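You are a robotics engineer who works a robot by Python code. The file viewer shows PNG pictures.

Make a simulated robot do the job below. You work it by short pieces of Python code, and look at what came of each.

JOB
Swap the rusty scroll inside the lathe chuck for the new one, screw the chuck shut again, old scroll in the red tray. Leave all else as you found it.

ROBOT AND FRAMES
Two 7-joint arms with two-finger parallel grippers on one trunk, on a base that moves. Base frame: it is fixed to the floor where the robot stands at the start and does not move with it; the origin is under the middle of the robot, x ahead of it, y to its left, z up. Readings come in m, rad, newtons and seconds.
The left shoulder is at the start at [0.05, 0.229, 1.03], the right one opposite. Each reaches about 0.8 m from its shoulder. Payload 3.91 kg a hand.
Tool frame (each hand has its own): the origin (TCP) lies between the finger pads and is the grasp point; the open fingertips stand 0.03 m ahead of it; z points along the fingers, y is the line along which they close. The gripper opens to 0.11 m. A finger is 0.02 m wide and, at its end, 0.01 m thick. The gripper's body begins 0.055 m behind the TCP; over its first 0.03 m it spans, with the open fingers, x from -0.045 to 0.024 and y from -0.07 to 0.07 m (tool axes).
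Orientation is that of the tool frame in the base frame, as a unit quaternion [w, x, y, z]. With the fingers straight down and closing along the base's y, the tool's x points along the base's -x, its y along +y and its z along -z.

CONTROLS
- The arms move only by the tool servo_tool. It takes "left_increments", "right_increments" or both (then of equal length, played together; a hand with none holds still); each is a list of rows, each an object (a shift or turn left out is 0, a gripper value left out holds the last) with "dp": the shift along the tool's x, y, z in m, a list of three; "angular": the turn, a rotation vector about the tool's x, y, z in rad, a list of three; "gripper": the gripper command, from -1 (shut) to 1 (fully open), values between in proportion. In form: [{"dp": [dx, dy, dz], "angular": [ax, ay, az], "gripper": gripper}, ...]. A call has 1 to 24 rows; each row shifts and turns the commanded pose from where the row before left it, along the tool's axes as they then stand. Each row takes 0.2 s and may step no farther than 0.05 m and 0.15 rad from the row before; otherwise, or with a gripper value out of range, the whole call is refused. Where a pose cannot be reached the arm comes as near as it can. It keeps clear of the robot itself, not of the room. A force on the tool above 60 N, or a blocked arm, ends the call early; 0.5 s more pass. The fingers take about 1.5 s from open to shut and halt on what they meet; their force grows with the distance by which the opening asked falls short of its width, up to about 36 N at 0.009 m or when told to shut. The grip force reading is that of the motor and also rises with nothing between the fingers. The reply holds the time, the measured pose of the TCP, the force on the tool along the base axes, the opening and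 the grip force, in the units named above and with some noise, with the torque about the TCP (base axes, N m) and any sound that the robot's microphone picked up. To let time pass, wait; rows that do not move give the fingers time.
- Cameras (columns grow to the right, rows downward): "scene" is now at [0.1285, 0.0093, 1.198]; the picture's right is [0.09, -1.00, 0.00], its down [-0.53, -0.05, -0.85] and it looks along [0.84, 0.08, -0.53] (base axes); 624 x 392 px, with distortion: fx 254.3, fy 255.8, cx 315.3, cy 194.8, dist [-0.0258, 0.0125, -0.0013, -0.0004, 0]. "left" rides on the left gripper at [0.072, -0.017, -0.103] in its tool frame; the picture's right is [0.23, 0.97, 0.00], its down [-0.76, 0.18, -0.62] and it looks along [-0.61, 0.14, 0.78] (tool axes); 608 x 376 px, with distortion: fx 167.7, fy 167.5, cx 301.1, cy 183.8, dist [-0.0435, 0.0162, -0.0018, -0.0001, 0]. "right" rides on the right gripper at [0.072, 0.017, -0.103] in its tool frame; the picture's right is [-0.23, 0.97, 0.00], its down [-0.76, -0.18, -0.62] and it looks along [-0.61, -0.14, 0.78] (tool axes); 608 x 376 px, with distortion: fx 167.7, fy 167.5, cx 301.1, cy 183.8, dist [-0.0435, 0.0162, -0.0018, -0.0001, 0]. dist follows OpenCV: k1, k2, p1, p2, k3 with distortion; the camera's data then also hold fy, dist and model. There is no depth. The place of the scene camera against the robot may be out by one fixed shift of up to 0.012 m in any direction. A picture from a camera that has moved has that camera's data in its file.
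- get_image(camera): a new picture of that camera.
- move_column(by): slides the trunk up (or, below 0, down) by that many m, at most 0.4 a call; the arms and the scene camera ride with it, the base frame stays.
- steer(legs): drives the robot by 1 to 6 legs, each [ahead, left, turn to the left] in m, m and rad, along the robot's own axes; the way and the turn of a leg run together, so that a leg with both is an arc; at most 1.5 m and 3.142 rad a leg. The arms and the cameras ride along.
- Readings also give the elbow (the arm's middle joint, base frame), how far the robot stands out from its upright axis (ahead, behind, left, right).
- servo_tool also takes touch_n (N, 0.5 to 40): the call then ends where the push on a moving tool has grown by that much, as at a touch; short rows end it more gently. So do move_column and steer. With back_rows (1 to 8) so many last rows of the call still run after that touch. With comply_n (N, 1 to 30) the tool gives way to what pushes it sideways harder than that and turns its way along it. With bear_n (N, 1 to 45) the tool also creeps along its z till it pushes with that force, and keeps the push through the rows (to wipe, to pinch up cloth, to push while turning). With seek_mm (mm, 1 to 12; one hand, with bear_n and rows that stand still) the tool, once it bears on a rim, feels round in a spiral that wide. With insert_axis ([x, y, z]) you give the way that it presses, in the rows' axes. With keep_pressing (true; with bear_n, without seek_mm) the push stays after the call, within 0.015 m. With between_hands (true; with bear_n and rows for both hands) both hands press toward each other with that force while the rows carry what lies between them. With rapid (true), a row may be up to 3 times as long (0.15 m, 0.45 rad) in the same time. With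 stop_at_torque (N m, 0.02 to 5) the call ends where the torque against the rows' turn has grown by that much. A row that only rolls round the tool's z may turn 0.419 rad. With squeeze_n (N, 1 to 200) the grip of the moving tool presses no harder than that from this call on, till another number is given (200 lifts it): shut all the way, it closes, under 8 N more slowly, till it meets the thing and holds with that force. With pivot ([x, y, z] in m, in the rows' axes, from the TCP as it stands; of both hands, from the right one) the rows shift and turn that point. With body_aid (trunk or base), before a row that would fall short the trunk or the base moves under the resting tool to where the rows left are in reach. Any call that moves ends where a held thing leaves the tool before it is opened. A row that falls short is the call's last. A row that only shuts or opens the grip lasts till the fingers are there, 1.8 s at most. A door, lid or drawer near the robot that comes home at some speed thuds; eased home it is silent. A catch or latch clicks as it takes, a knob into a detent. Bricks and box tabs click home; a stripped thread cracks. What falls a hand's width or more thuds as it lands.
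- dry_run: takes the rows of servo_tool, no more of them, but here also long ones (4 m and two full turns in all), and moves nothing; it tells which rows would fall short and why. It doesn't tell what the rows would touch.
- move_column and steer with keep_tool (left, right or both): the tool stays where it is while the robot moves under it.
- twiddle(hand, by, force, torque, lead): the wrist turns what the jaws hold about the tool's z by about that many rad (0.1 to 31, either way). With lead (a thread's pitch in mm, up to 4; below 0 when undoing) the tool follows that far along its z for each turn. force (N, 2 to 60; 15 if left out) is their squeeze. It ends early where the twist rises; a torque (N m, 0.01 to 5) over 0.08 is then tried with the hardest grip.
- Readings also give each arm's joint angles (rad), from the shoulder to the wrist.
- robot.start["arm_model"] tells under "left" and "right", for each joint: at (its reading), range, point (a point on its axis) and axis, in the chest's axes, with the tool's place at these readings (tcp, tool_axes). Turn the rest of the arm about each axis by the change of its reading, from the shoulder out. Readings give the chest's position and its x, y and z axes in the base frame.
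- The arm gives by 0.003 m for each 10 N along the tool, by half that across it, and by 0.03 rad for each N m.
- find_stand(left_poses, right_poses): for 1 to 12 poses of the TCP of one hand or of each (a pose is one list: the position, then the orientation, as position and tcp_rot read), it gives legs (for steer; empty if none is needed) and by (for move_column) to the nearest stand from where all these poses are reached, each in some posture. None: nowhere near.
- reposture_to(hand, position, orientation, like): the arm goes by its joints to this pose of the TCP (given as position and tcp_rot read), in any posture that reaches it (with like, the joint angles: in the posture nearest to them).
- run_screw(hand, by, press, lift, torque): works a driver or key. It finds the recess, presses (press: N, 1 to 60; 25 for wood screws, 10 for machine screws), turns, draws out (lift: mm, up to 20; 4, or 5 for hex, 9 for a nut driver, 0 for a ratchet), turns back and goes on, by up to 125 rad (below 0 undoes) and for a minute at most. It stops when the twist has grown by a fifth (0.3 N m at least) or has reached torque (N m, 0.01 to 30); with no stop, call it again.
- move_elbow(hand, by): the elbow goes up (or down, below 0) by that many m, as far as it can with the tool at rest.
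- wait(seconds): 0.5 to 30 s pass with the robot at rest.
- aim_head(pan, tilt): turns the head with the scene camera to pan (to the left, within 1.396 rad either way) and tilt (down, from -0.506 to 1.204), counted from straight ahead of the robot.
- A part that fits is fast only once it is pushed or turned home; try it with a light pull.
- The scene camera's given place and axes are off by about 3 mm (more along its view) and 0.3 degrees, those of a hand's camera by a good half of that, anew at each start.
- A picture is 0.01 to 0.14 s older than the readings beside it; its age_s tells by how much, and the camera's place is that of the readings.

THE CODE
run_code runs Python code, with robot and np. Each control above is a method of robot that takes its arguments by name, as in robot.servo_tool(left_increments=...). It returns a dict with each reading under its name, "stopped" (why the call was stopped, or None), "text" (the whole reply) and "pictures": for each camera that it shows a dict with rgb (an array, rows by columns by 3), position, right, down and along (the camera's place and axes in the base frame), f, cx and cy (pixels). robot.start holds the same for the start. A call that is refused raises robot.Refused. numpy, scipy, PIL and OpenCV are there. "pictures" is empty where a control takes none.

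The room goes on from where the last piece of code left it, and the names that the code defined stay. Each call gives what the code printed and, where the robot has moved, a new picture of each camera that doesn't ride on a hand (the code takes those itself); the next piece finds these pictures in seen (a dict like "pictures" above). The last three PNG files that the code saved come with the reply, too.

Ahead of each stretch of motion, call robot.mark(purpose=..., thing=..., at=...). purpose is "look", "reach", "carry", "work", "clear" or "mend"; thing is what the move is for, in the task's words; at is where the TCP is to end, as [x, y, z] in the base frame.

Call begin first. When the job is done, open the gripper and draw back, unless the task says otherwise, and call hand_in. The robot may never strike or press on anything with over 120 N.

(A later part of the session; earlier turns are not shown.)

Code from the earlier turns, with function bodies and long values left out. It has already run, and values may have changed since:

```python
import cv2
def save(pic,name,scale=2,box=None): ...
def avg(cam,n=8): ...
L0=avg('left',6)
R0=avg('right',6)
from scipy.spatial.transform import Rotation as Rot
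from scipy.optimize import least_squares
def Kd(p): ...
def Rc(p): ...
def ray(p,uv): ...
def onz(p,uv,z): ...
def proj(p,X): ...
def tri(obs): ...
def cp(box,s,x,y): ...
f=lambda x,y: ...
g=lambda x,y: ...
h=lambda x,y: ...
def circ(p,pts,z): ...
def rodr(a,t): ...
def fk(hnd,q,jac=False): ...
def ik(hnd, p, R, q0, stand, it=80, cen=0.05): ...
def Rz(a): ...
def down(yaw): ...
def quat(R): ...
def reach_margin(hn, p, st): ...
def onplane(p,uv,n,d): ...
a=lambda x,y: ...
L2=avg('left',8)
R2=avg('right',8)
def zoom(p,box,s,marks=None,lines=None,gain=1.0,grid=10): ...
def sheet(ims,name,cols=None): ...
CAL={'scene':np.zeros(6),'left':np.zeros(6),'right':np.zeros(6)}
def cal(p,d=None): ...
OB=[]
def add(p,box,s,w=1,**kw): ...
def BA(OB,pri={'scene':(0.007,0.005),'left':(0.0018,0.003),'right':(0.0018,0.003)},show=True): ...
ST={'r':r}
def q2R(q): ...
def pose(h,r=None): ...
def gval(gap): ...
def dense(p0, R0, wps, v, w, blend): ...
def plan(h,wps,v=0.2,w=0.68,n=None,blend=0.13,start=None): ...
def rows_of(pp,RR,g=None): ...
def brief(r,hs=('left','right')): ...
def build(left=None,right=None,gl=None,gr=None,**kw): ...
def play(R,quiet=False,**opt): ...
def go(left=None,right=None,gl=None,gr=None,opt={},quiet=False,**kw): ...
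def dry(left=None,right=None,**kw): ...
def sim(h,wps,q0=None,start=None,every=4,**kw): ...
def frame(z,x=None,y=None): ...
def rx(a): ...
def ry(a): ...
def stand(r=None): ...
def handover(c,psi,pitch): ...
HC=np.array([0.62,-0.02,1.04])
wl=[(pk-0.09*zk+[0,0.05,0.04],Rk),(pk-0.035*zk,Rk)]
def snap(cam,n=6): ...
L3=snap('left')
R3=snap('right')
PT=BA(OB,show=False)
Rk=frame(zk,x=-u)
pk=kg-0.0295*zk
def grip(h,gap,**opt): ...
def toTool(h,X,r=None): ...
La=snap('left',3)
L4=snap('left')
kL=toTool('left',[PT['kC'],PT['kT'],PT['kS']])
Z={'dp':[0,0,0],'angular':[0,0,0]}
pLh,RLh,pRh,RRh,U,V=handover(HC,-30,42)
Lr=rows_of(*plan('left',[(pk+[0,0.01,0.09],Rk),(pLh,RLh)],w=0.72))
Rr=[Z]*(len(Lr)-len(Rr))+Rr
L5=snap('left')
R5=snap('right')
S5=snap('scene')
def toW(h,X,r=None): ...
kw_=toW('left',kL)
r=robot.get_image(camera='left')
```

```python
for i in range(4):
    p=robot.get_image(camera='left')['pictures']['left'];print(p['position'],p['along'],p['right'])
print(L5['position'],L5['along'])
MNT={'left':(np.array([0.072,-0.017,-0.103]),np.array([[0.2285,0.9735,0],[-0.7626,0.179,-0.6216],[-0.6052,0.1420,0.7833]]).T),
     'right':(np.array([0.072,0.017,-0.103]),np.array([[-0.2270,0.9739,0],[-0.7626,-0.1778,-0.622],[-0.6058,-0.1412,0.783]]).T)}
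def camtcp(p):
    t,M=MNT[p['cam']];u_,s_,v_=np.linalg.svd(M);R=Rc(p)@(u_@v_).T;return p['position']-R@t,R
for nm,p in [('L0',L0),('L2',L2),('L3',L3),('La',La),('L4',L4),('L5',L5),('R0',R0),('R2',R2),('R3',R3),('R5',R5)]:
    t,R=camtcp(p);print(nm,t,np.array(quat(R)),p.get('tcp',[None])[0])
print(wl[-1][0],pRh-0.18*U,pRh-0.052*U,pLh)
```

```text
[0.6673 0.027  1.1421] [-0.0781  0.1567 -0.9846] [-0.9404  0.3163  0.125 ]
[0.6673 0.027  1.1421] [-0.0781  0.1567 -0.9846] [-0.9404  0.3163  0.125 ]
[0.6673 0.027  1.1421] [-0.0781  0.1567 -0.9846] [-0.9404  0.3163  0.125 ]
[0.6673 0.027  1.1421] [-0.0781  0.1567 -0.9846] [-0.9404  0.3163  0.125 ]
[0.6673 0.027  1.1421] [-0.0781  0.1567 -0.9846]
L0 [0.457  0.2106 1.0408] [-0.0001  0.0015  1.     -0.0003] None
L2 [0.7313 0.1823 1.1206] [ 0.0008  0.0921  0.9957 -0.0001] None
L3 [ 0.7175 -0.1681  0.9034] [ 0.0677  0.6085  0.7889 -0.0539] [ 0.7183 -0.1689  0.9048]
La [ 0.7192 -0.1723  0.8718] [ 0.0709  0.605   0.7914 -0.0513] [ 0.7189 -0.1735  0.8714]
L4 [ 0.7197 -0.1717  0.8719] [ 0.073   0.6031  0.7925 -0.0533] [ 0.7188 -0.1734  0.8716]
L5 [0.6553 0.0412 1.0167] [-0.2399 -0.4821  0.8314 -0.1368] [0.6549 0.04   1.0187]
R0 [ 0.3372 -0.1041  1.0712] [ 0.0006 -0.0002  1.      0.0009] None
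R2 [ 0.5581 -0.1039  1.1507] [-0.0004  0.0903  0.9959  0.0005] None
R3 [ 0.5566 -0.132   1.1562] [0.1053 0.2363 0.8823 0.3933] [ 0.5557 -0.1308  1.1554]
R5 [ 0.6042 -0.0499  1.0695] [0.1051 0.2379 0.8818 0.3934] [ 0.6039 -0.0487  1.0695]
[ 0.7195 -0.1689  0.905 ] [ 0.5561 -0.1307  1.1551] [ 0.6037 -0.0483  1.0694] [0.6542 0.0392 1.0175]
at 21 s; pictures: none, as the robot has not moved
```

```python
for h in MNT:
    u_,s_,v_=np.linalg.svd(MNT[h][1]);MNT[h]=(MNT[h][0],u_@v_)
def rmean(Rs): return Rot.from_matrix(np.array(Rs)).mean().as_matrix()
def fuse(p,tcp=None):
    if p['cam']=='scene' or 'T' in p: return p
    t,R=camtcp(p);tcp=tcp or p.get('tcp')
    if tcp is not None: t=(t+tcp[0])/2;R=rmean([R,tcp[1]])
    p['T']=(t,R);m,M=MNT[p['cam']];p['position']=t+R@m;p['right'],p['down'],p['along']=(R@M).T;return p
fuse(L0,pose('left',robot.start));fuse(R0,pose('right',robot.start))
fuse(L2,(np.array([0.7314,0.1819,1.1204]),q2R([0,0.089,0.996,-0.001])));fuse(R2,(np.array([0.5576,-0.1048,1.1492]),q2R([0,0.09,0.996,0])))
for p in [L3,La,L4,L5,R3,R5]: fuse(p)
def snap(cam,n=6):
    p=avg(cam,n);p['cam']=cam
    if cam!='scene': p['tcp']=pose(cam);fuse(p)
    return p
def cal(p,d=None,e=None):
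    d=CAL[p['cam']] if d is None else d
    e=p.get('e',np.zeros(6)) if e is None else e
    R=Rc(p);pos=p['position']+R@d[:3];R=R@Rot.from_rotvec(d[3:]).as_matrix()
    c=p['T'][0] if 'T' in p else p['position'];E=Rot.from_rotvec(e[3:]).as_matrix()
    o=dict(p);o['position']=c+e[:3]+E@(pos-c);o['right'],o['down'],o['along']=(E@R).T;return o
def Tof(p):
    e=p.get('e',np.zeros(6));return p['T'][0]+e[:3],Rot.from_rotvec(e[3:]).as_matrix()@p['T'][1]
def undist(p,uv):
    K,d=Kd(p);return cv2.undistortPointsIter(np.array([[uv]],float),K,d,None,None,(cv2.TERM_CRITERIA_COUNT,50,0))[0,0]
def BA(OB,init={},extra=None,show=False,only=None,pri={'scene':(0.007,0.005),'left':(0.0014,0.003),'right':(0.0014,0.003)}):
    # obs name may be 'A' (point) or 'A-B' (somewhere on the line A-B)
    names=sorted({n for o in OB for n in o[0].split('-')}|set(init));pics=[]
    for o in OB:
        if not any(o[1] is q for q in pics): pics.append(o[1])
    X0=[init[n] if n in init else PT[n] if n in PT else tri([(cal(o[1]),o[2]) for o in OB if o[0]==n])[0] for n in names]
    cams=['scene','left','right'];pi=[[k for k,q in enumerate(pics) if q is o[1]][0] for o in OB];N=[undist(o[1],o[2]) for o in OB];o0=18+6*len(pics)
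    def res(x):
        P={n:x[o0+3*i:o0+3*i+3] for i,n in enumerate(names)};r=[]
        C=[cal(p,x[6*cams.index(p['cam']):][:6],x[18+6*k:24+6*k]) for k,p in enumerate(pics)]
        C=[(c['position'],np.array([c['right'],c['down'],c['along']])) for c in C]
        for (n,p,uu,w),k,nn in zip(OB,pi,N):
            t,M=C[k];s=p['f']*w/0.3
            if '-' in n:
                a,b=[M@(P[m]-t) for m in n.split('-')];l=np.cross(a,b);r+=[s*(l@[nn[0],nn[1],1])/np.hypot(l[0],l[1]),0]
            else:
                a=M@(P[n]-t);r+=list(s*(a[:2]/a[2]-nn))
        for i,c in enumerate(cams): r+=list(x[6*i:6*i+3]/pri[c][0])+list(x[6*i+3:6*i+6]/pri[c][1])
        for k,p in enumerate(pics): r+=list(x[18+6*k:21+6*k]/(0.0008 if p['cam']=='scene' else 0.0006))+list(x[21+6*k:24+6*k]/0.0015)
        if extra:
            def TT(p):
                k=[k for k,q in enumerate(pics) if q is p][0];e=x[18+6*k:24+6*k];return p['T'][0]+e[:3],Rot.from_rotvec(e[3:]).as_matrix()@p['T'][1]
            for ex in extra: r+=list(ex(P,TT))
        return np.array(r)
    x0=np.r_[np.ravel([CAL[c] for c in cams]),np.ravel([p.get('e',np.zeros(6)) for p in pics]),np.ravel(X0)]
    s=least_squares(res,x0,loss='soft_l1',f_scale=2,x_scale=0.001,max_nfev=25)
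    C=np.sqrt(np.diag(np.linalg.pinv(s.jac.T@s.jac)))
    for i,c in enumerate(cams): CAL[c]=s.x[6*i:6*i+6]; print(c,(CAL[c]*1e3).round(2),(C[6*i:6*i+6]*1e3).round(2))
    for k,p in enumerate(pics): p['e']=s.x[18+6*k:24+6*k]
    out={n:s.x[o0+3*i:o0+3*i+3] for i,n in enumerate(names)}
    for i,n in enumerate(names):
        if only is None or n in only: print(n,out[n],(C[o0+3*i:o0+3*i+3]*1e3).round(1),[np.round(s.fun[2*j:2*j+2]*.3/o[3],1).tolist() for j,o in enumerate(OB) if o[0].split('-')[0]==n] if show else '')
    PT.update(out);return out
def addl(p,box,s,name,pts,w=1):
    for uu in pts: OB.append((name,p,np.array(cp(box,s,*uu)),w))
add(R5,(220,60),6,pF=(308,147),sL=(477,79),sR=(265,443));add(R5,(280,110),12,pR=(153,565),sB=(391,358))
add(L5,(205,135),7,pR=(171,203),sR=(552,84))
add(S5,(200,20),6,pL=(178,680),pR=(594,634),pF=(409,928),sL=(178,880),sR=(627,825),sB=(387,604))
add(R5,(280,110),12,hS=(171,779));addl(R5,(280,110),12,'hC-hT',[(254,200),(259,400)]);addl(R5,(280,110),12,'hC-hS',[(240,520)])
add(S5,(285,88),14,hS=(786,170));addl(S5,(285,88),14,'hC-hT',[(180,464),(420,315)]);addl(S5,(285,88),14,'hC-hS',[(670,195)])
add(L5,(270,35),9,hS=(122,131));addl(L5,(270,35),9,'hC-hT',[(480,480),(325,960)]);addl(L5,(270,35),9,'hC-hS',[(350,239)])
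add(La,(260,20),7,kS=(102,238),kT=(262,1082));addl(La,(260,20),7,'kC-kT',[(445,510),(345,810)]);addl(La,(260,20),7,'kC-kS',[(350,310)])
def ex1(P,TT):
    t,R=TT(L5);n=np.linalg.norm
    return [(n(P['hT']-P['hC'])-n(P['kT']-P['kC']))/2e-4,(n(P['hS']-P['hC'])-n(P['kS']-P['kC']))/2e-4,(P['hT']-P['hC'])@(P['hS']-P['hC'])/0.09/2e-4,(P['kT']-P['kC'])@(P['kS']-P['kC'])/0.09/2e-4,
            ((0.25*P['hC']+0.75*P['hT']-t)@R)[1]/2e-4,(P['kT'][2]-P['kC'][2])/2e-4,(P['kS'][2]-P['kC'][2])/2e-4,(P['kC'][2]-0.8416)/7e-4]
EX=[ex1]
BA(OB,init={'hC':kw_[0],'hT':kw_[1],'hS':kw_[2]},extra=EX,show=True)
t,R=Tof(R5);print('in right tool',(np.array([PT[k] for k in ['hC','hT','hS']])-t)@R)
t,R=Tof(L5);print('in left tool',(np.array([PT[k] for k in ['hC','hT','hS']])-t)@R)
```

```text
scene [-6.15  5.44  9.47  1.15  0.7  -5.73] [1.29 1.48 1.17 2.55 2.16 2.15]
left [ 0.02 -0.72 -0.51 -1.64  3.25 -2.19] [0.39 0.64 0.7  2.3  1.71 1.79]
right [ 1.13 -0.32 -0.12 -1.28  0.24 -0.15] [0.88 0.75 0.86 1.94 1.92 1.88]
h1 [0.7789 0.443  0.8398] [1.6 1.7 2. ] [[-0.0, -0.0], [-0.0, -0.0]]
h2 [0.7792 0.5227 0.8393] [1.8 2.2 2.1] [[-0.2, -0.0], [-0.2, -0.0]]
h3 [0.7213 0.5253 0.8387] [1.5 2.1 2. ] [[0.2, 0.0], [0.2, 0.0]]
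hC [ 0.6208 -0.0176  1.0398] [0.5 0.5 0.7] [[0.1, 0.0], [-0.1, 0.0], [0.1, 0.0], [-0.1, 0.0], [0.0, 0.0], [-0.1, 0.0], [-0.1, 0.0], [-0.1, 0.0], [-0.3, 0.0]]
hS [ 0.641  -0.0417  1.0288] [0.5 0.5 0.7] [[-0.1, -0.2], [-0.5, -0.0], [-0.0, 0.1]]
hT [0.6555 0.0408 0.9766] [0.7 0.6 0.8] []
hole [0.6912 0.3708 0.8483] [1.1 1.2 1.6] [[-0.1, -0.0], [0.1, -0.1], [-0.3, 0.0]]
kC [ 0.7037 -0.11    0.8416] [0.5 0.5 0.6] [[-0.3, -0.3], [0.3, -0.6], [0.2, -0.1], [0.3, 0.4], [0.4, 0.8], [-0.8, 0.0], [0.1, 0.0], [-0.1, 0.0]]
kS [ 0.6716 -0.1187  0.8415] [0.5 0.5 0.6] [[0.1, 0.0], [-0.3, -0.1], [-0.2, 0.2], [-0.2, -0.1], [-0.5, -0.3], [0.0, 0.1], [0.4, 0.1]]
kT [ 0.728  -0.1995  0.8416] [0.5 0.7 0.6] [[0.1, 0.0], [-0.1, -0.1], [0.1, 0.3], [-0.1, -0.1], [0.1, -0.0], [0.1, -0.3], [-0.4, 0.2], [-0.1, 0.2]]
pF [0.6194 0.0701 0.9254] [0.5 0.5 0.8] [[0.1, 0.2], [-0.0, -0.1], [0.1, 0.4], [-0.1, 0.1], [-0.0, 0.0], [-0.1, 0.1], [0.2, -0.2], [0.1, 0.0]]
pL [0.7274 0.1314 0.9256] [0.7 0.6 0.9] [[-0.1, 0.0], [-0.1, 0.2], [-0.2, -0.3], [-0.0, -0.1], [-0.0, 0.1], [-0.2, -0.1], [-0.1, -0.2]]
pR [0.7265 0.0069 0.9251] [0.5 0.5 0.8] [[-0.0, 0.2], [-0.1, 0.0], [0.0, 0.2], [0.1, -0.1], [0.1, -0.1], [0.2, 0.1], [0.0, 0.1], [0.1, 0.0]]
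sB [0.7626 0.0688 0.9163] [0.7 0.5 0.9] [[0.2, -0.2], [0.1, -0.0], [0.0, -0.0], [0.0, 0.2], [0.4, -0.1], [0.1, -0.1], [0.1, 0.2]]
sL [0.6562 0.1324 0.9158] [0.6 0.5 0.9] [[-0.0, 0.1], [0.0, -0.1], [0.0, 0.0], [-0.0, -0.0], [-0.1, -0.1], [-0.0, 0.0], [-0.2, 0.1], [-0.0, -0.1]]
sR [0.6546 0.0076 0.9161] [0.5 0.5 0.8] [[0.2, -0.0], [0.0, 0.1], [0.2, -0.1], [0.2, 0.0], [-0.1, -0.1], [0.1, 0.1], [-0.1, 0.1], [0.2, 0.3], [0.3, 0.1]]
in right tool [[ 0.0011  0.0019  0.0463]
 [ 0.0004  0.0003  0.139 ]
 [-0.0285 -0.0135  0.0457]]
in left tool [[ 0.0685  0.001   0.0174]
 [-0.0226 -0.0003  0.0349]
 [ 0.072  -0.0286  0.0325]]
at 21 s; pictures: none, as the robot has not moved
```

```python
def cur(h):
    # fused pose from reading and hand camera
    p=robot.get_image(camera=h)['pictures'][h];p['cam']=h;p['tcp']=pose(h);return fuse(p)['T']
Uk=PT['hT']-PT['hC'];Uk/=np.linalg.norm(Uk)
RRg=frame(Uk,x=PT['hC']-PT['hS']);pRg=PT['hC']+0.012*Uk
robot.mark(purpose='reach',thing='hex key (take it from behind)',at=pRg.tolist())
t,R=Tof(R5)
Rr=rows_of(*plan('right',[(pRg,RRg)],v=0.08,w=0.68,start=(t,R)),g=0.016)
print(robot.dry_run(right_increments=Rr)['text'])
r=play({'right_increments':Rr})
L6=snap('left');R6=snap('right');S6=snap('scene')
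kw_=[PT[k] for k in ['hC','hT','hS']]
t,R=Tof(R6);print((np.array(kw_)-t)@R)
tip=[t+R@np.array([x,y,0.03]) for x in (-0.01,0,0.01) for y in (0.008,0.018)]
sheet([zoom(L6,(240,0,400,190),5,marks=proj(cal(L6),kw_+tip)),zoom(R6,(240,90,380,230),7,marks=proj(cal(R6),kw_+tip))],'a.png')
sheet([zoom(S6,(240,20,440,160),7,marks=proj(cal(S6),kw_))],'b.png')
```

```text
every row is in reach
t 22.5 stopped: None
  right [0.6246, -0.0091, 1.0315] [0.012, 0.441, 0.803, 0.4] F [1.1, 0.3, -0.3] M [-0.01, -0.03, 0.01] gap 0.016 0.1 q [1.51, 0.721, -1.302, 2.213, -1.714, 0.991, -0.771]
  ! right joints allow a turn about the tool's z of: [3.84, -2.269]
  ! stops so far: 1
[[-0.0007 -0.0005 -0.0115]
 [-0.0008 -0.0007  0.0813]
 [-0.034  -0.0006 -0.0117]]
at 23 s; pictures: scene, a.png, b.png
```

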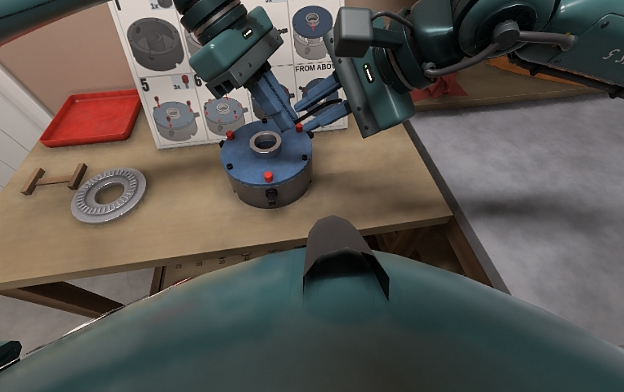

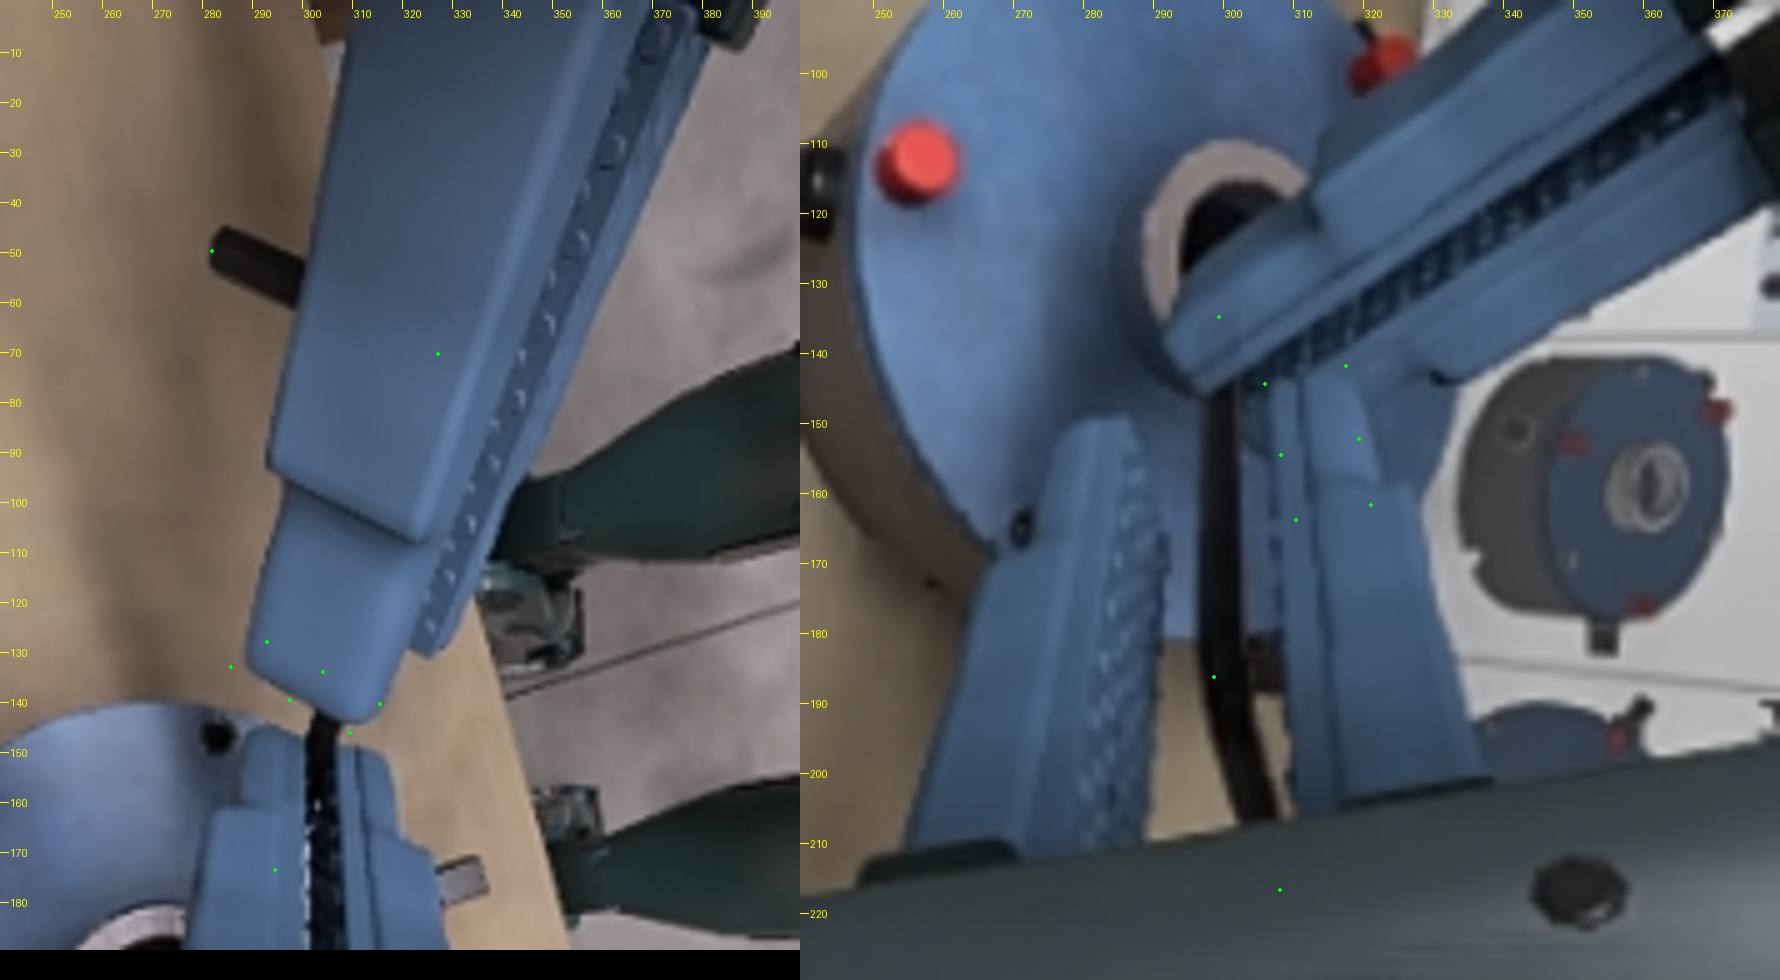

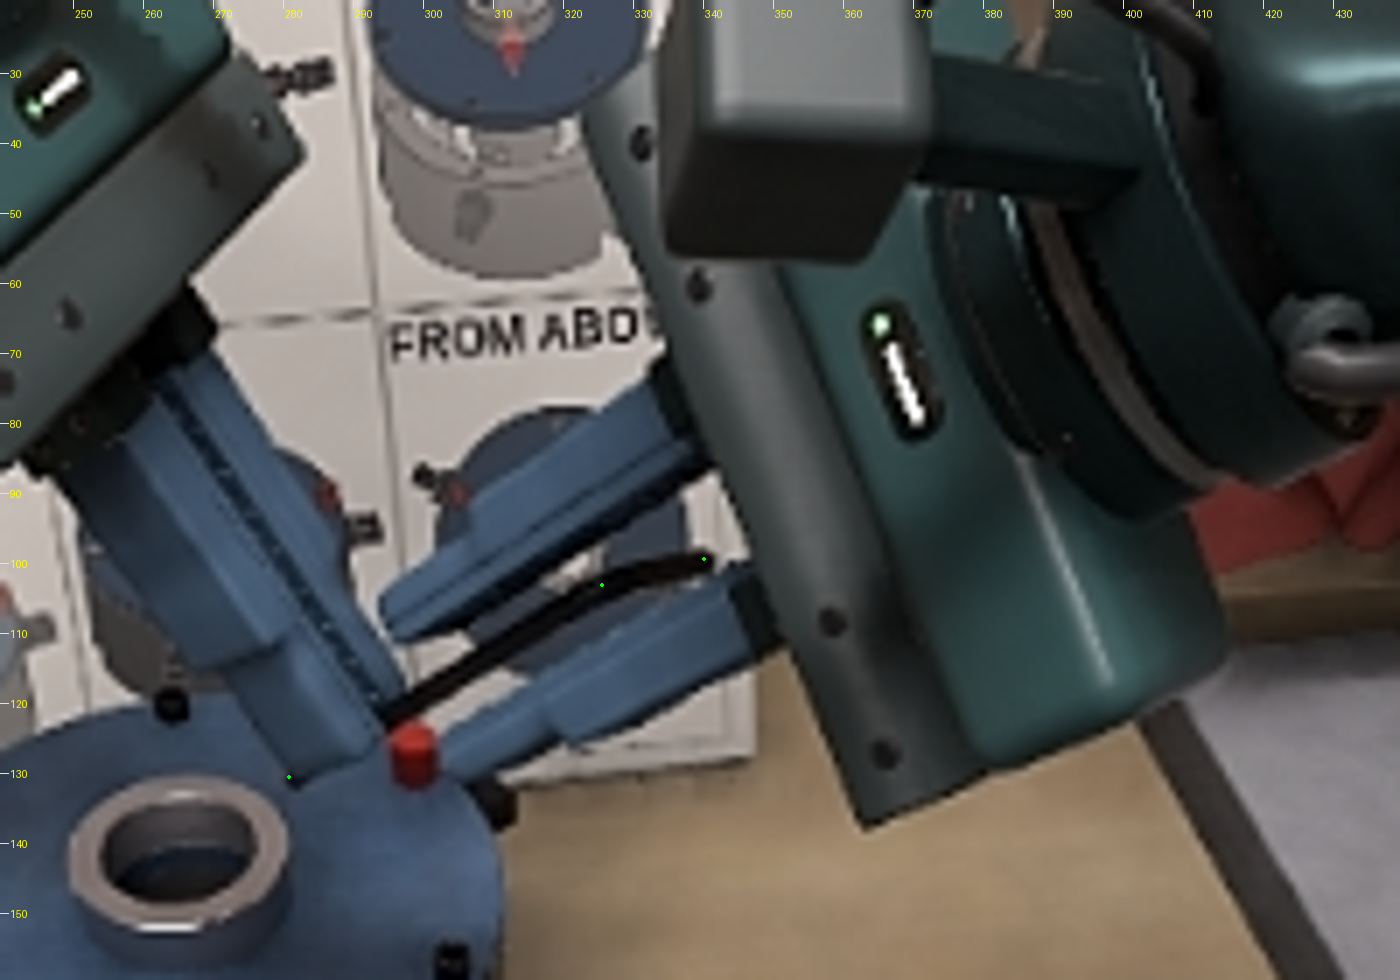

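```python
r=play({'right_increments':[{'dp':[-0.002,0,0],'gripper':gval(0.012)},{'gripper':-1}]})
brief(r)
robot.mark(purpose='clear',thing='hex key (left hand lets go)',at=pose('left')[0].tolist())
r=grip('left',0.024)
brief(r,['right'])
L7=snap('left');R7=snap('right');S7=snap('scene')
t,R=Tof(R7)
kk=[t+R@np.array(x) for x in [(0,0,-0.0115),(0,0,0.0813),(-0.033,0,-0.0115)]]
sheet([zoom(L7,(240,0,400,190),5,marks=proj(cal(L7),kk)),zoom(R7,(240,90,380,230),7,marks=proj(cal(R7),kk))],'a.png')
sheet([zoom(S7,(240,60,380,160),9,marks=proj(cal(S7),kk))],'b.png')
```

```text
t 23.2 stopped: None
  right [0.6243, -0.0114, 1.0316] [0.013, 0.441, 0.803, 0.401] F [-0.2, 1.4, 0.9] M [0.07, -0.01, 0.02] gap 0.0045 36.0 q [1.506, 0.724, -1.302, 2.211, -1.712, 0.988, -0.777]
  ! right joints allow a turn about the tool's z of: [3.84, -2.269]
  ! stops so far: 1
t 23.2 stopped: None
  left [0.6544, 0.0397, 1.0185] [-0.24, -0.482, 0.831, -0.138] F [0.0, -0.7, -1.9] M [0.02, 0.0, 0.0] gap 0.0038 36.5 q [1.606, 0.689, -1.381, 1.824, 2.04, -1.361, 2.374]
  right [0.6243, -0.0114, 1.0316] [0.013, 0.441, 0.803, 0.401] F [-0.2, 1.4, 0.9] M [0.07, -0.01, 0.02] gap 0.0045 36.0 q [1.506, 0.724, -1.302, 2.211, -1.712, 0.988, -0.777]
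  ! right joints allow a turn about the tool's z of: [3.84, -2.269]
  ! stops so far: 1
t 24.0 stopped: None
  left [0.6544, 0.0397, 1.0186] [-0.24, -0.482, 0.831, -0.138] F [1.0, -0.6, 0.2] M [0.02, 0.02, -0.03] gap 0.0239 0.1 q [1.606, 0.689, -1.381, 1.824, 2.04, -1.361, 2.374]
  ! left joints allow a turn about the tool's z of: [5.411, -0.698]
  ! stops so far: 1
t 24.0 stopped: None
  right [0.6244, -0.0119, 1.0311] [0.013, 0.442, 0.803, 0.4] F [-0.1, 0.7, -1.1] M [0.0, 0.0, -0.01] gap 0.0044 36.3 q [1.508, 0.724, -1.302, 2.211, -1.714, 0.99, -0.778]
  ! left joints allow a turn about the tool's z of: [5.411, -0.698]
  ! stops so far: 1
at 24 s; pictures: scene, a.png, b.png
```

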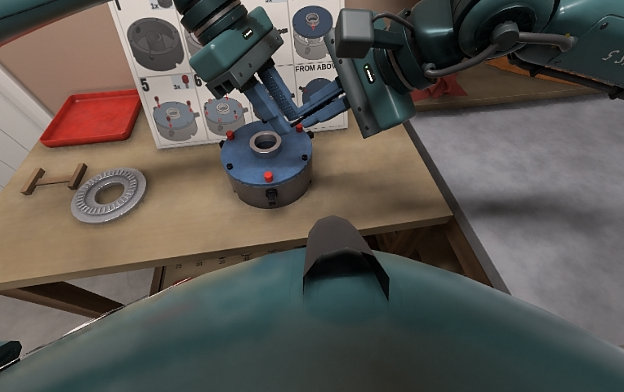

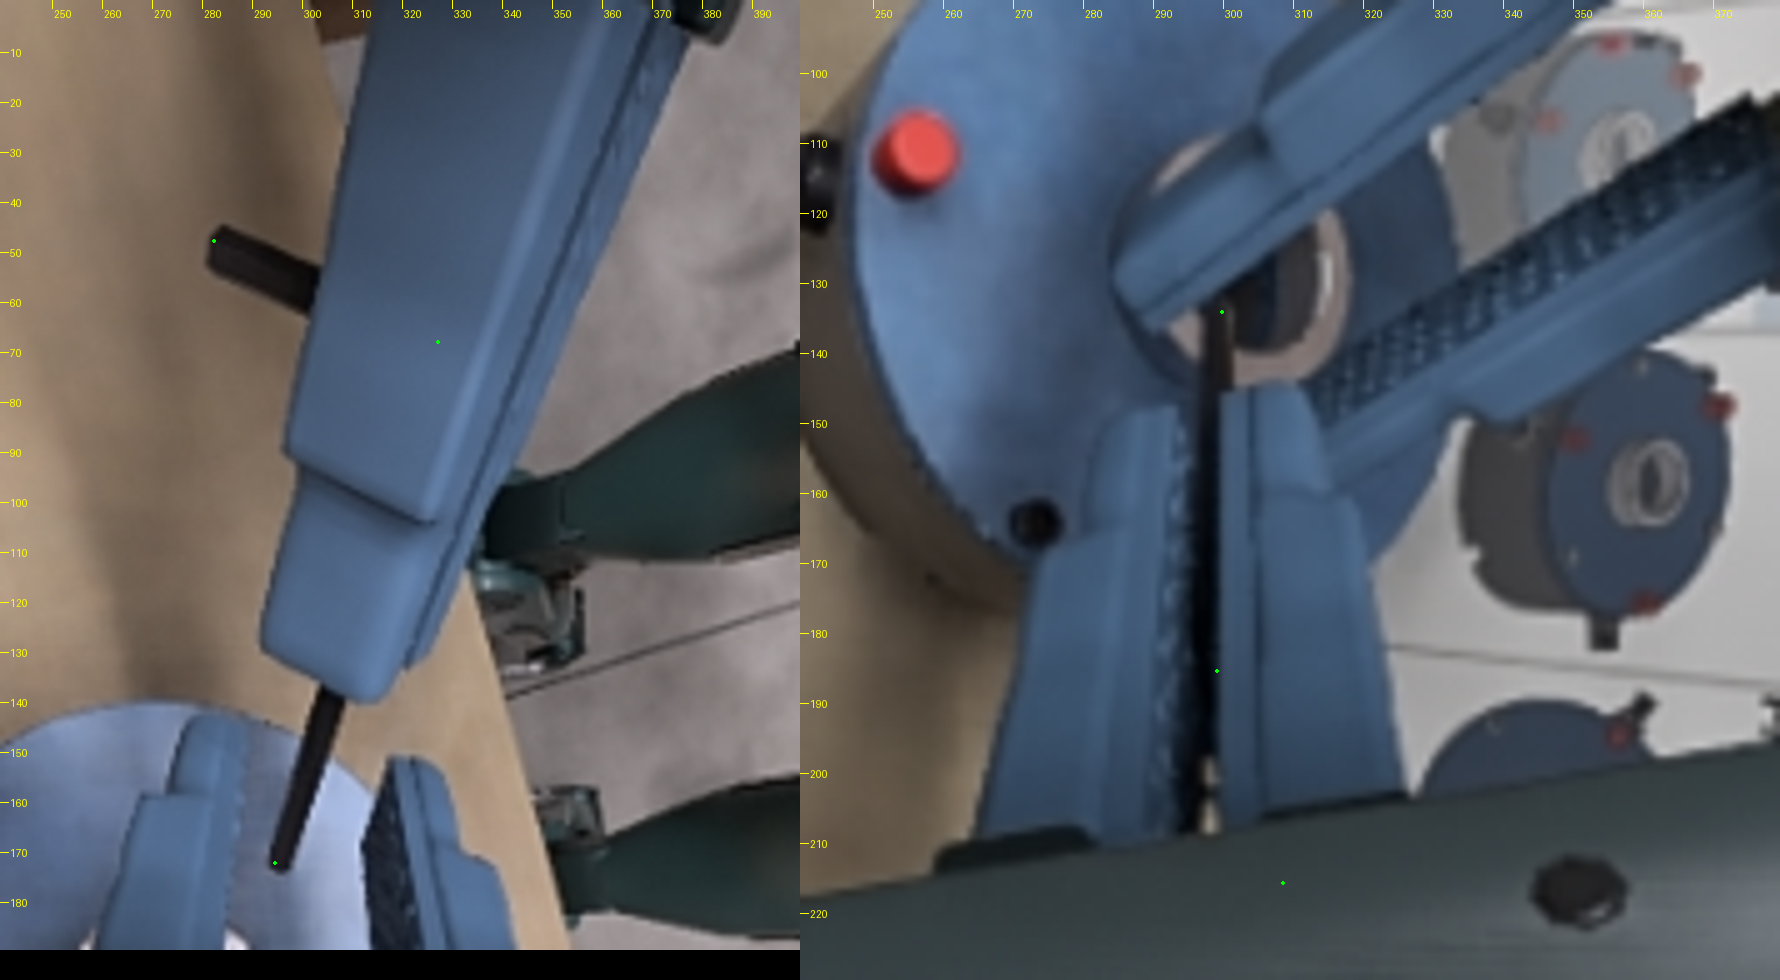

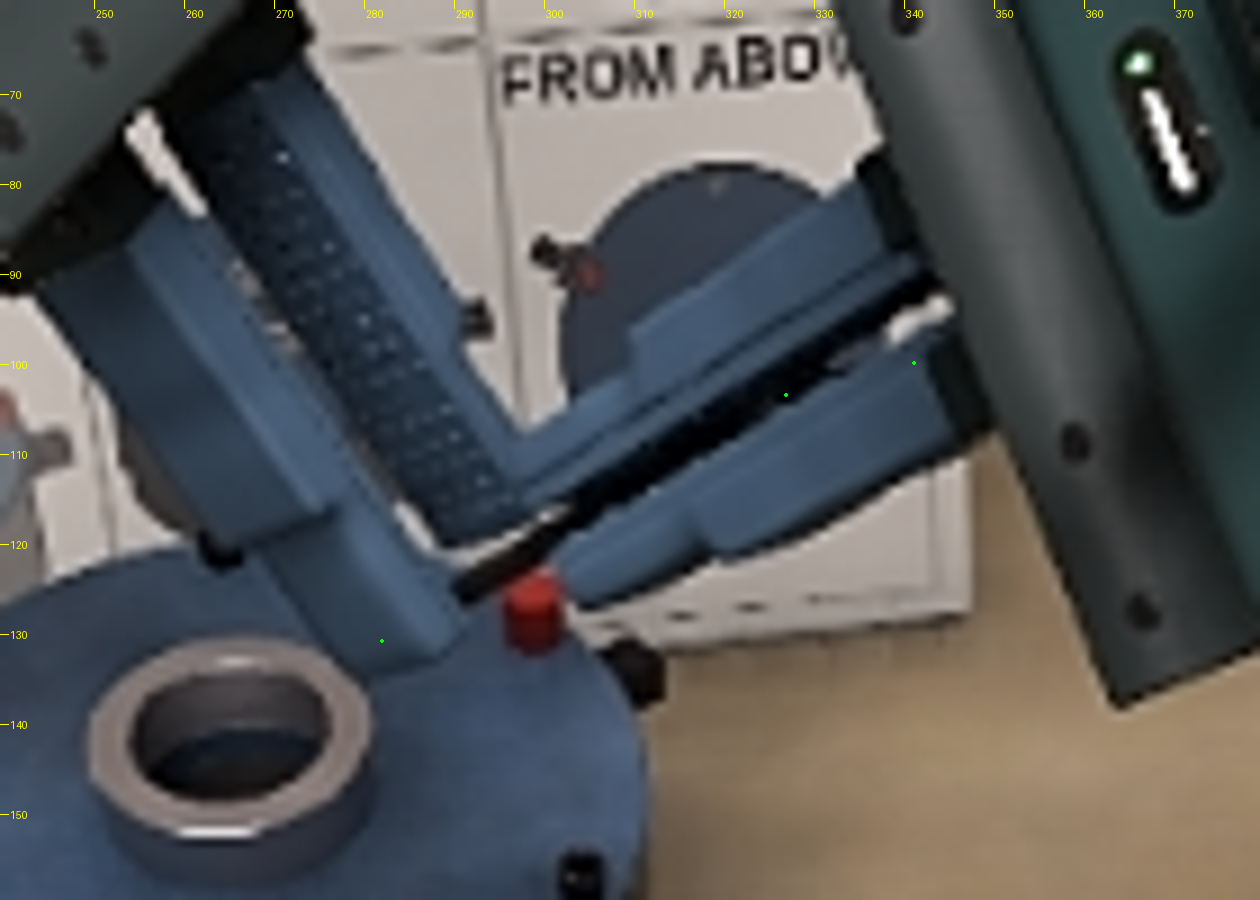

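```python
TIP=np.array([0.0005,-0.0003,0.0815])
def plan_pt(h,off,wps,start=None,**kw):
    p0,R0=start or cur(h)
    pp,RR=plan(h,wps,start=(p0+R0@off,R0),**kw)
    return np.array([p-R@off for p,R in zip(pp,RR)]),RR
def pad(a,n,front=False): return ([Z]*(n-len(a))+a) if front else (a+[Z]*(n-len(a)))
HEAD=0.9186
tgt=np.r_[PT['sR'][:2],HEAD+0.008]
pl,Rl=cur('left')
LW=(np.array([0.70,0.30,1.01]),down(0))
Lr=rows_of(*plan('left',[(pl-0.035*Rl[:,2],Rl),LW],start=(pl,Rl),w=0.7),g=0.026)
Rr=rows_of(*plan_pt('right',TIP,[(tgt+[0,0,0.025],down(-55)),(tgt,down(-55))],v=0.1,w=0.55))
print(len(Lr),len(Rr))
n=max(len(Lr),len(Rr)+8)
RW={'left_increments':pad(Lr,n),'right_increments':pad(Rr,n,True)}
print(robot.dry_run(**RW)['text'])
robot.mark(purpose='reach',thing='front right cover screw',at=(tgt+[0,0,0.0815]).tolist())
r=play(RW)
L8=snap('left');R8=snap('right');S8=snap('scene')
t,R=Tof(R8);kk=[t+R@TIP]+[PT[k] for k in ['sR','sL','sB','pF','pL','pR']];print(kk[0],tgt)
save(L8,'a.png',2.5)
sheet([zoom(R8,(220,60,380,200),6,marks=proj(cal(R8),kk)),zoom(S8,(210,90,340,210),7,marks=proj(cal(S8),kk))],'b.png')
```

```text
12 12
every row is in reach
t 28.3 stopped: None
  left [0.701, 0.2989, 1.0066] [-0.001, -0.002, 1.0, -0.001] F [0.3, -0.6, 0.6] M [-0.02, -0.01, -0.03] gap 0.0261 0.2 q [1.588, 1.185, -1.304, 1.948, 1.686, -1.831, 0.965]
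  right [0.6569, 0.0077, 1.0078] [-0.001, 0.462, 0.887, 0.0] F [-0.7, -0.5, 0.1] M [-0.01, 0.02, -0.03] gap 0.0044 36.2 q [1.754, 0.19, -1.51, 1.602, -1.386, 1.66, -0.934]
  ! left joints allow a turn about the tool's z of: [3.84, -1.92]
  ! right joints allow a turn about the tool's z of: [4.538, -2.094]
  ! stops so far: 1
[0.6568 0.0081 0.9273] [0.6546 0.0076 0.9266]
at 28 s; pictures: scene, a.png, b.png
```

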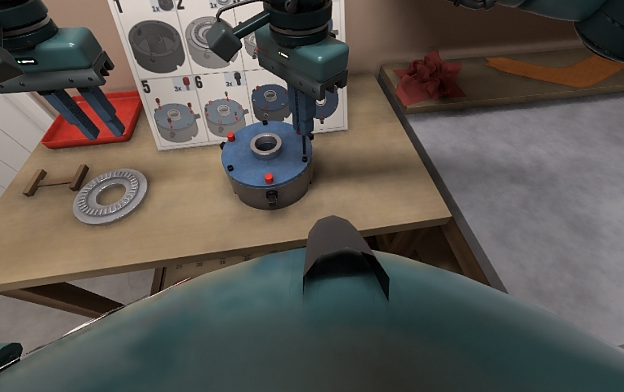

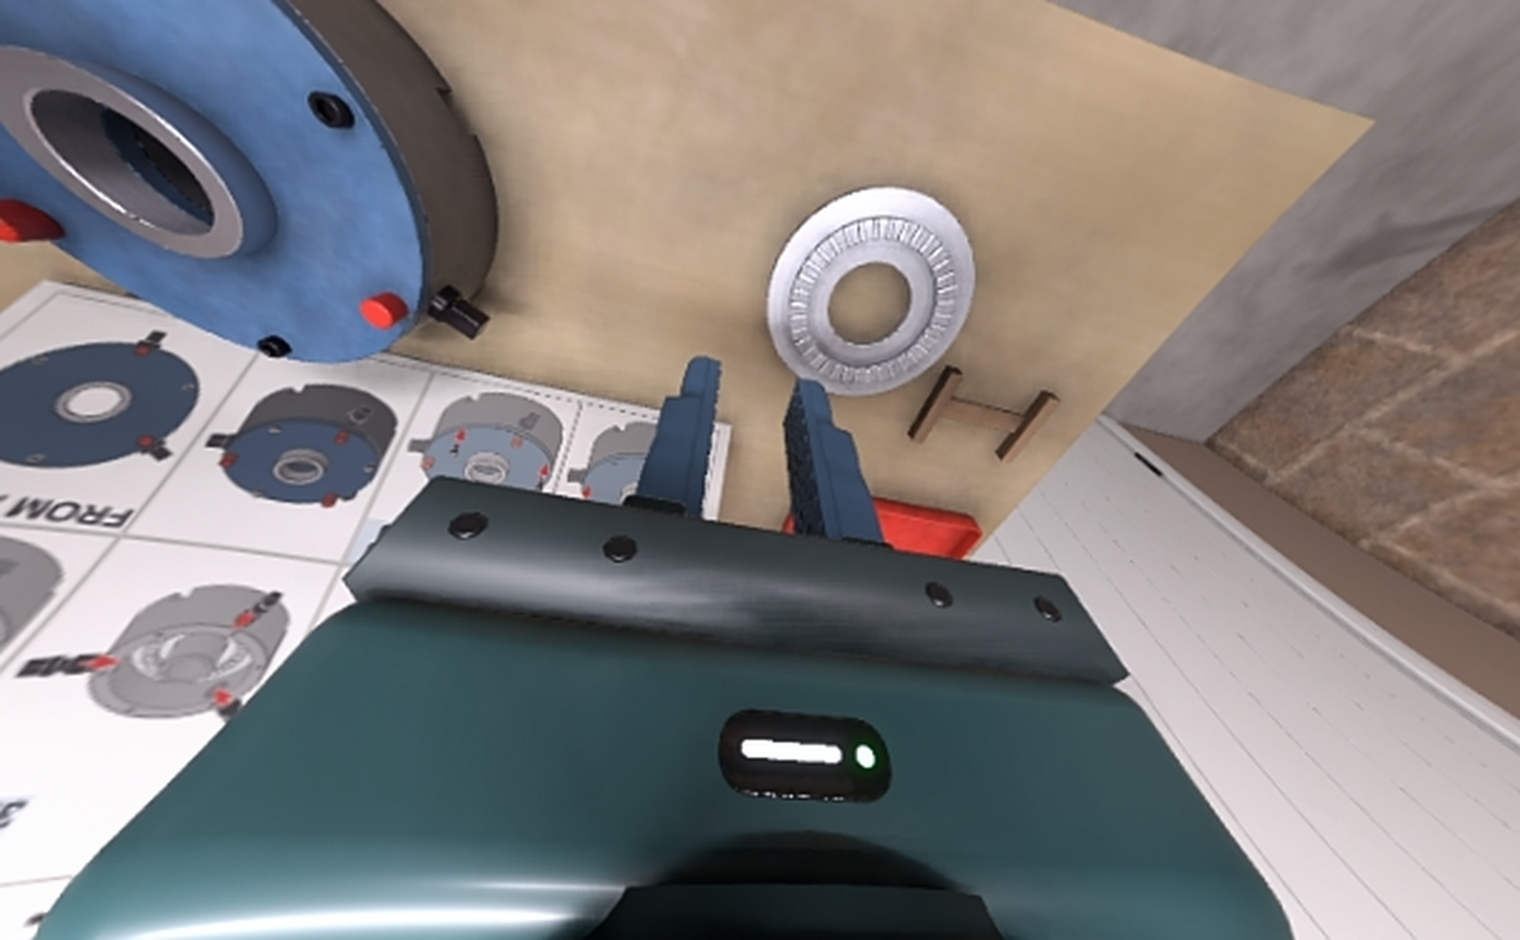

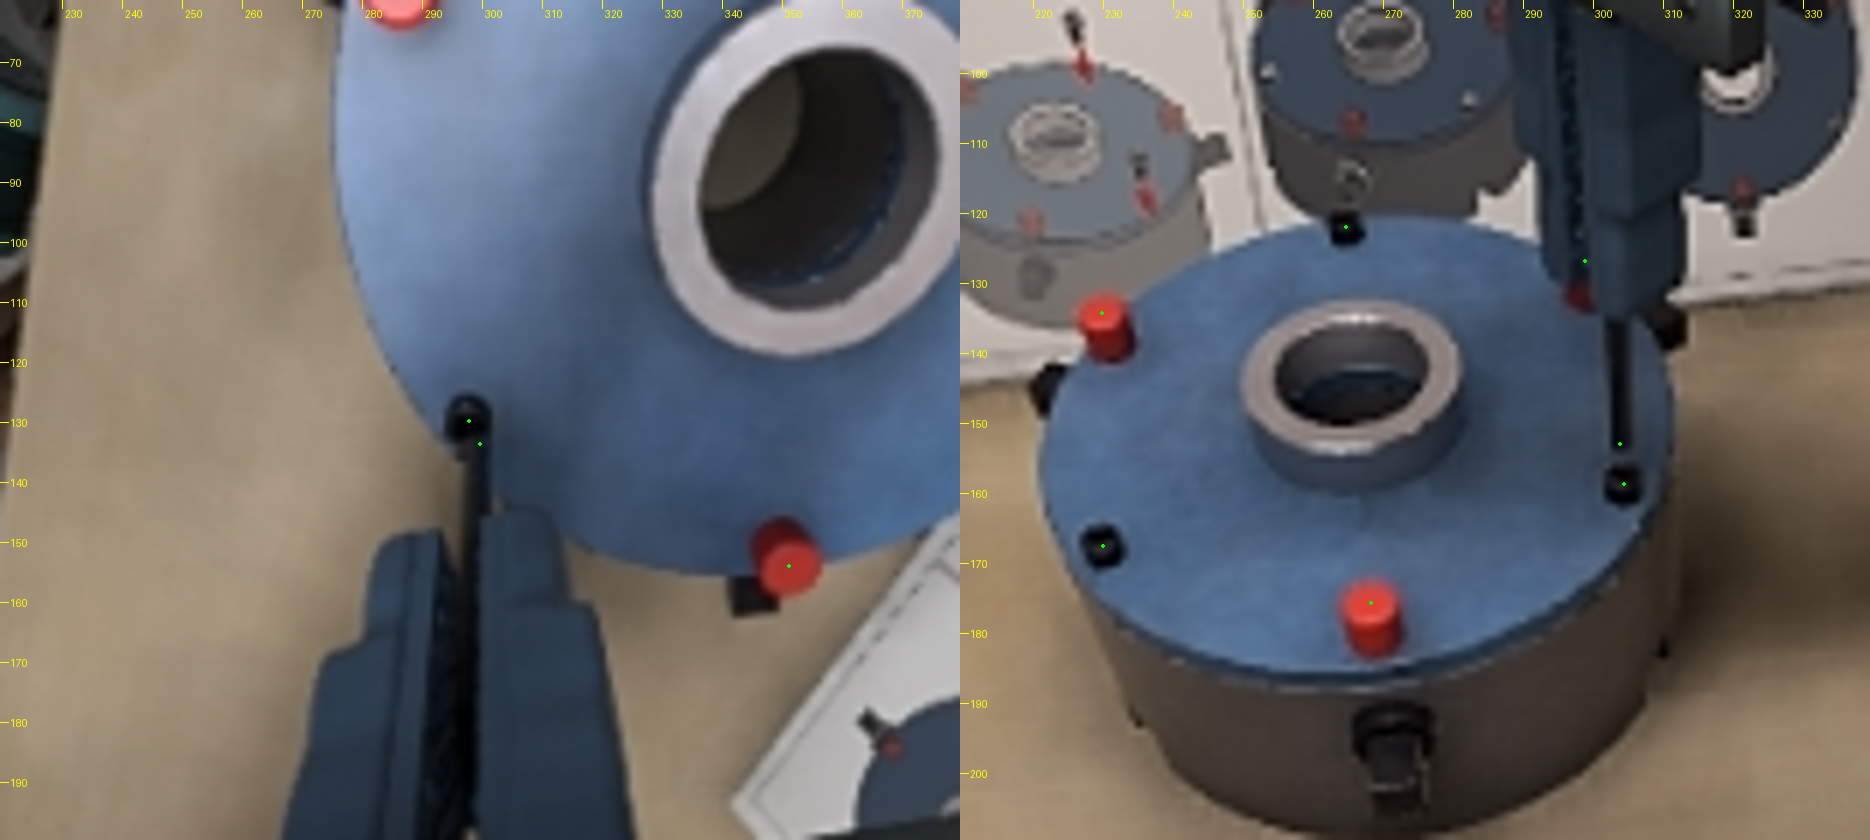

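```python
def shift(h,d,n=1,g=None,quiet=False,**opt):
    R=pose(h)[1];row={'dp':[float(x) for x in R.T@np.array(d,float)/n]}
    if g is not None: row['gripper']=gval(g)
    return play({h+'_increments':[row]*n},quiet=quiet,**opt)
add(R8,(220,60),6,sR=(468,420),pR=(790,568))
robot.mark(purpose='work',thing='front right cover screw (undo)',at=(tgt+[0,0,0.072]).tolist())
r=shift('right',[-0.0017,-0.0001,-0.002])
r=robot.run_screw(hand='right',by=-50,press=10,lift=5);ST['r']=r;brief(r,['right']);print({k:v for k,v in r.items() if k not in robot.start})
R9=snap('right');S9=snap('scene')
t,R=Tof(R9);kk=[t+R@TIP]+[PT[k] for k in ['sR','sL','sB','pF','pL','pR']];print(kk[0],R[:,2])
sheet([zoom(R9,(220,60,380,200),6,marks=proj(cal(R9),kk),gain=1.4),zoom(S9,(210,90,340,210),7,marks=proj(cal(S9),kk))],'b.png')
```

```text
t 28.8 stopped: None
  right [0.656, 0.0069, 1.0061] [-0.001, 0.462, 0.887, 0.001] F [-0.4, 0.3, -0.4] M [-0.05, 0.02, 0.0] gap 0.0044 36.0 q [1.752, 0.192, -1.51, 1.613, -1.386, 1.656, -0.927]
  ! right joints allow a turn about the tool's z of: [4.538, -2.094]
  ! stops so far: 1
t 68.4 stopped: the bit has found no recess
  right [0.6561, 0.0066, 1.0006] [-0.002, 0.892, -0.452, 0.014] F [-0.7, -0.9, 6.5] M [-0.08, 0.05, 0.0] gap 0.0044 35.9 q [1.902, 0.19, -1.703, 1.637, -1.278, 1.485, 2.171]
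  ! stops so far: 1
  ! turned: 0.0
  ! stopped: the bit has found no recess
{'left_mean force': [-0.26, 0.09, -0.02], 'right_mean force': [-0.52, -0.46, 4.66], 'stops so far': 1, 'turned': 0.0}
[0.6591 0.0055 0.9199] [ 0.0273 -0.0082 -0.9996]
at 68 s; pictures: scene, b.png
```

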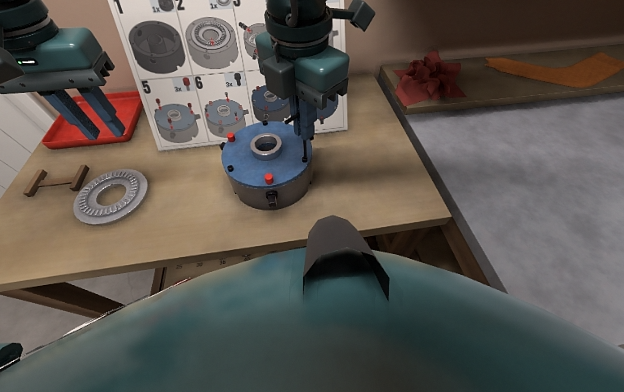

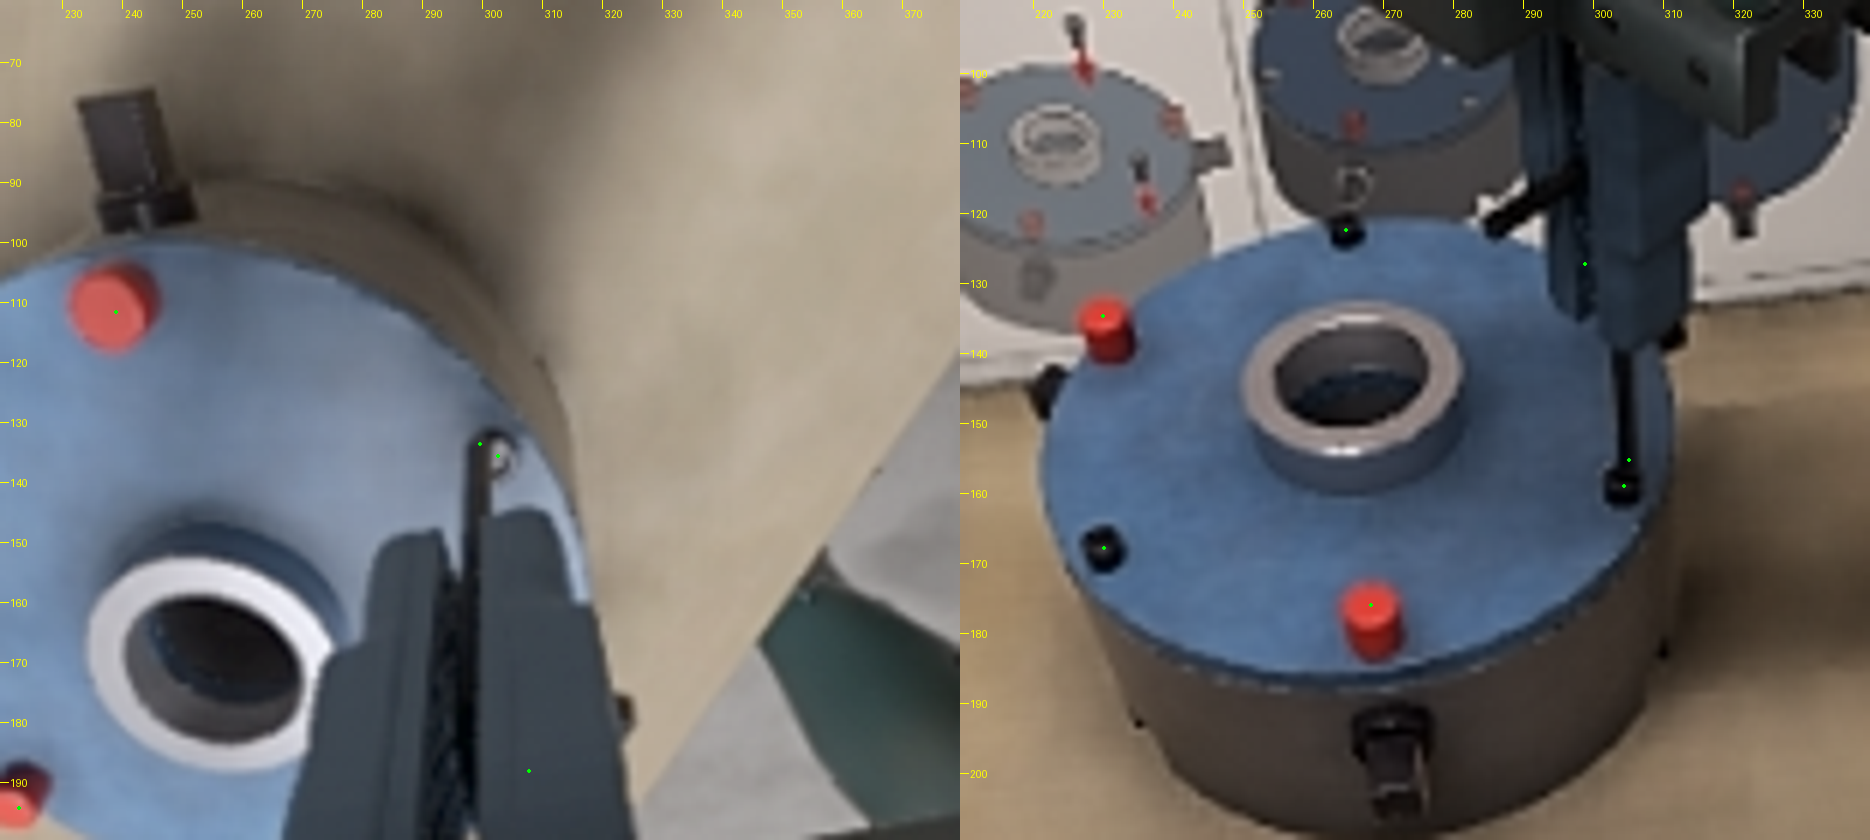

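```python
t,R=Tof(R9);kk=[t+R@TIP]+[PT[k] for k in ['sR','sL','sB','pF','pL','pR']]
sheet([zoom(R9,(285,120,320,160),20,marks=proj(cal(R9),kk),gain=1.8,grid=5),zoom(R8,(285,120,320,160),20,marks=proj(cal(R8),[Tof(R8)[0]+Tof(R8)[1]@TIP,PT['sR']]),gain=1.8,grid=5)],'a.png')
sheet([zoom(R9,(130,60,330,215),8,marks=proj(cal(R9),kk))],'b.png')
sheet([zoom(R8,(265,0,480,170),8,marks=proj(cal(R8),kk))],'c.png')
```

```text
at 68 s; pictures: a.png, b.png, c.png
```

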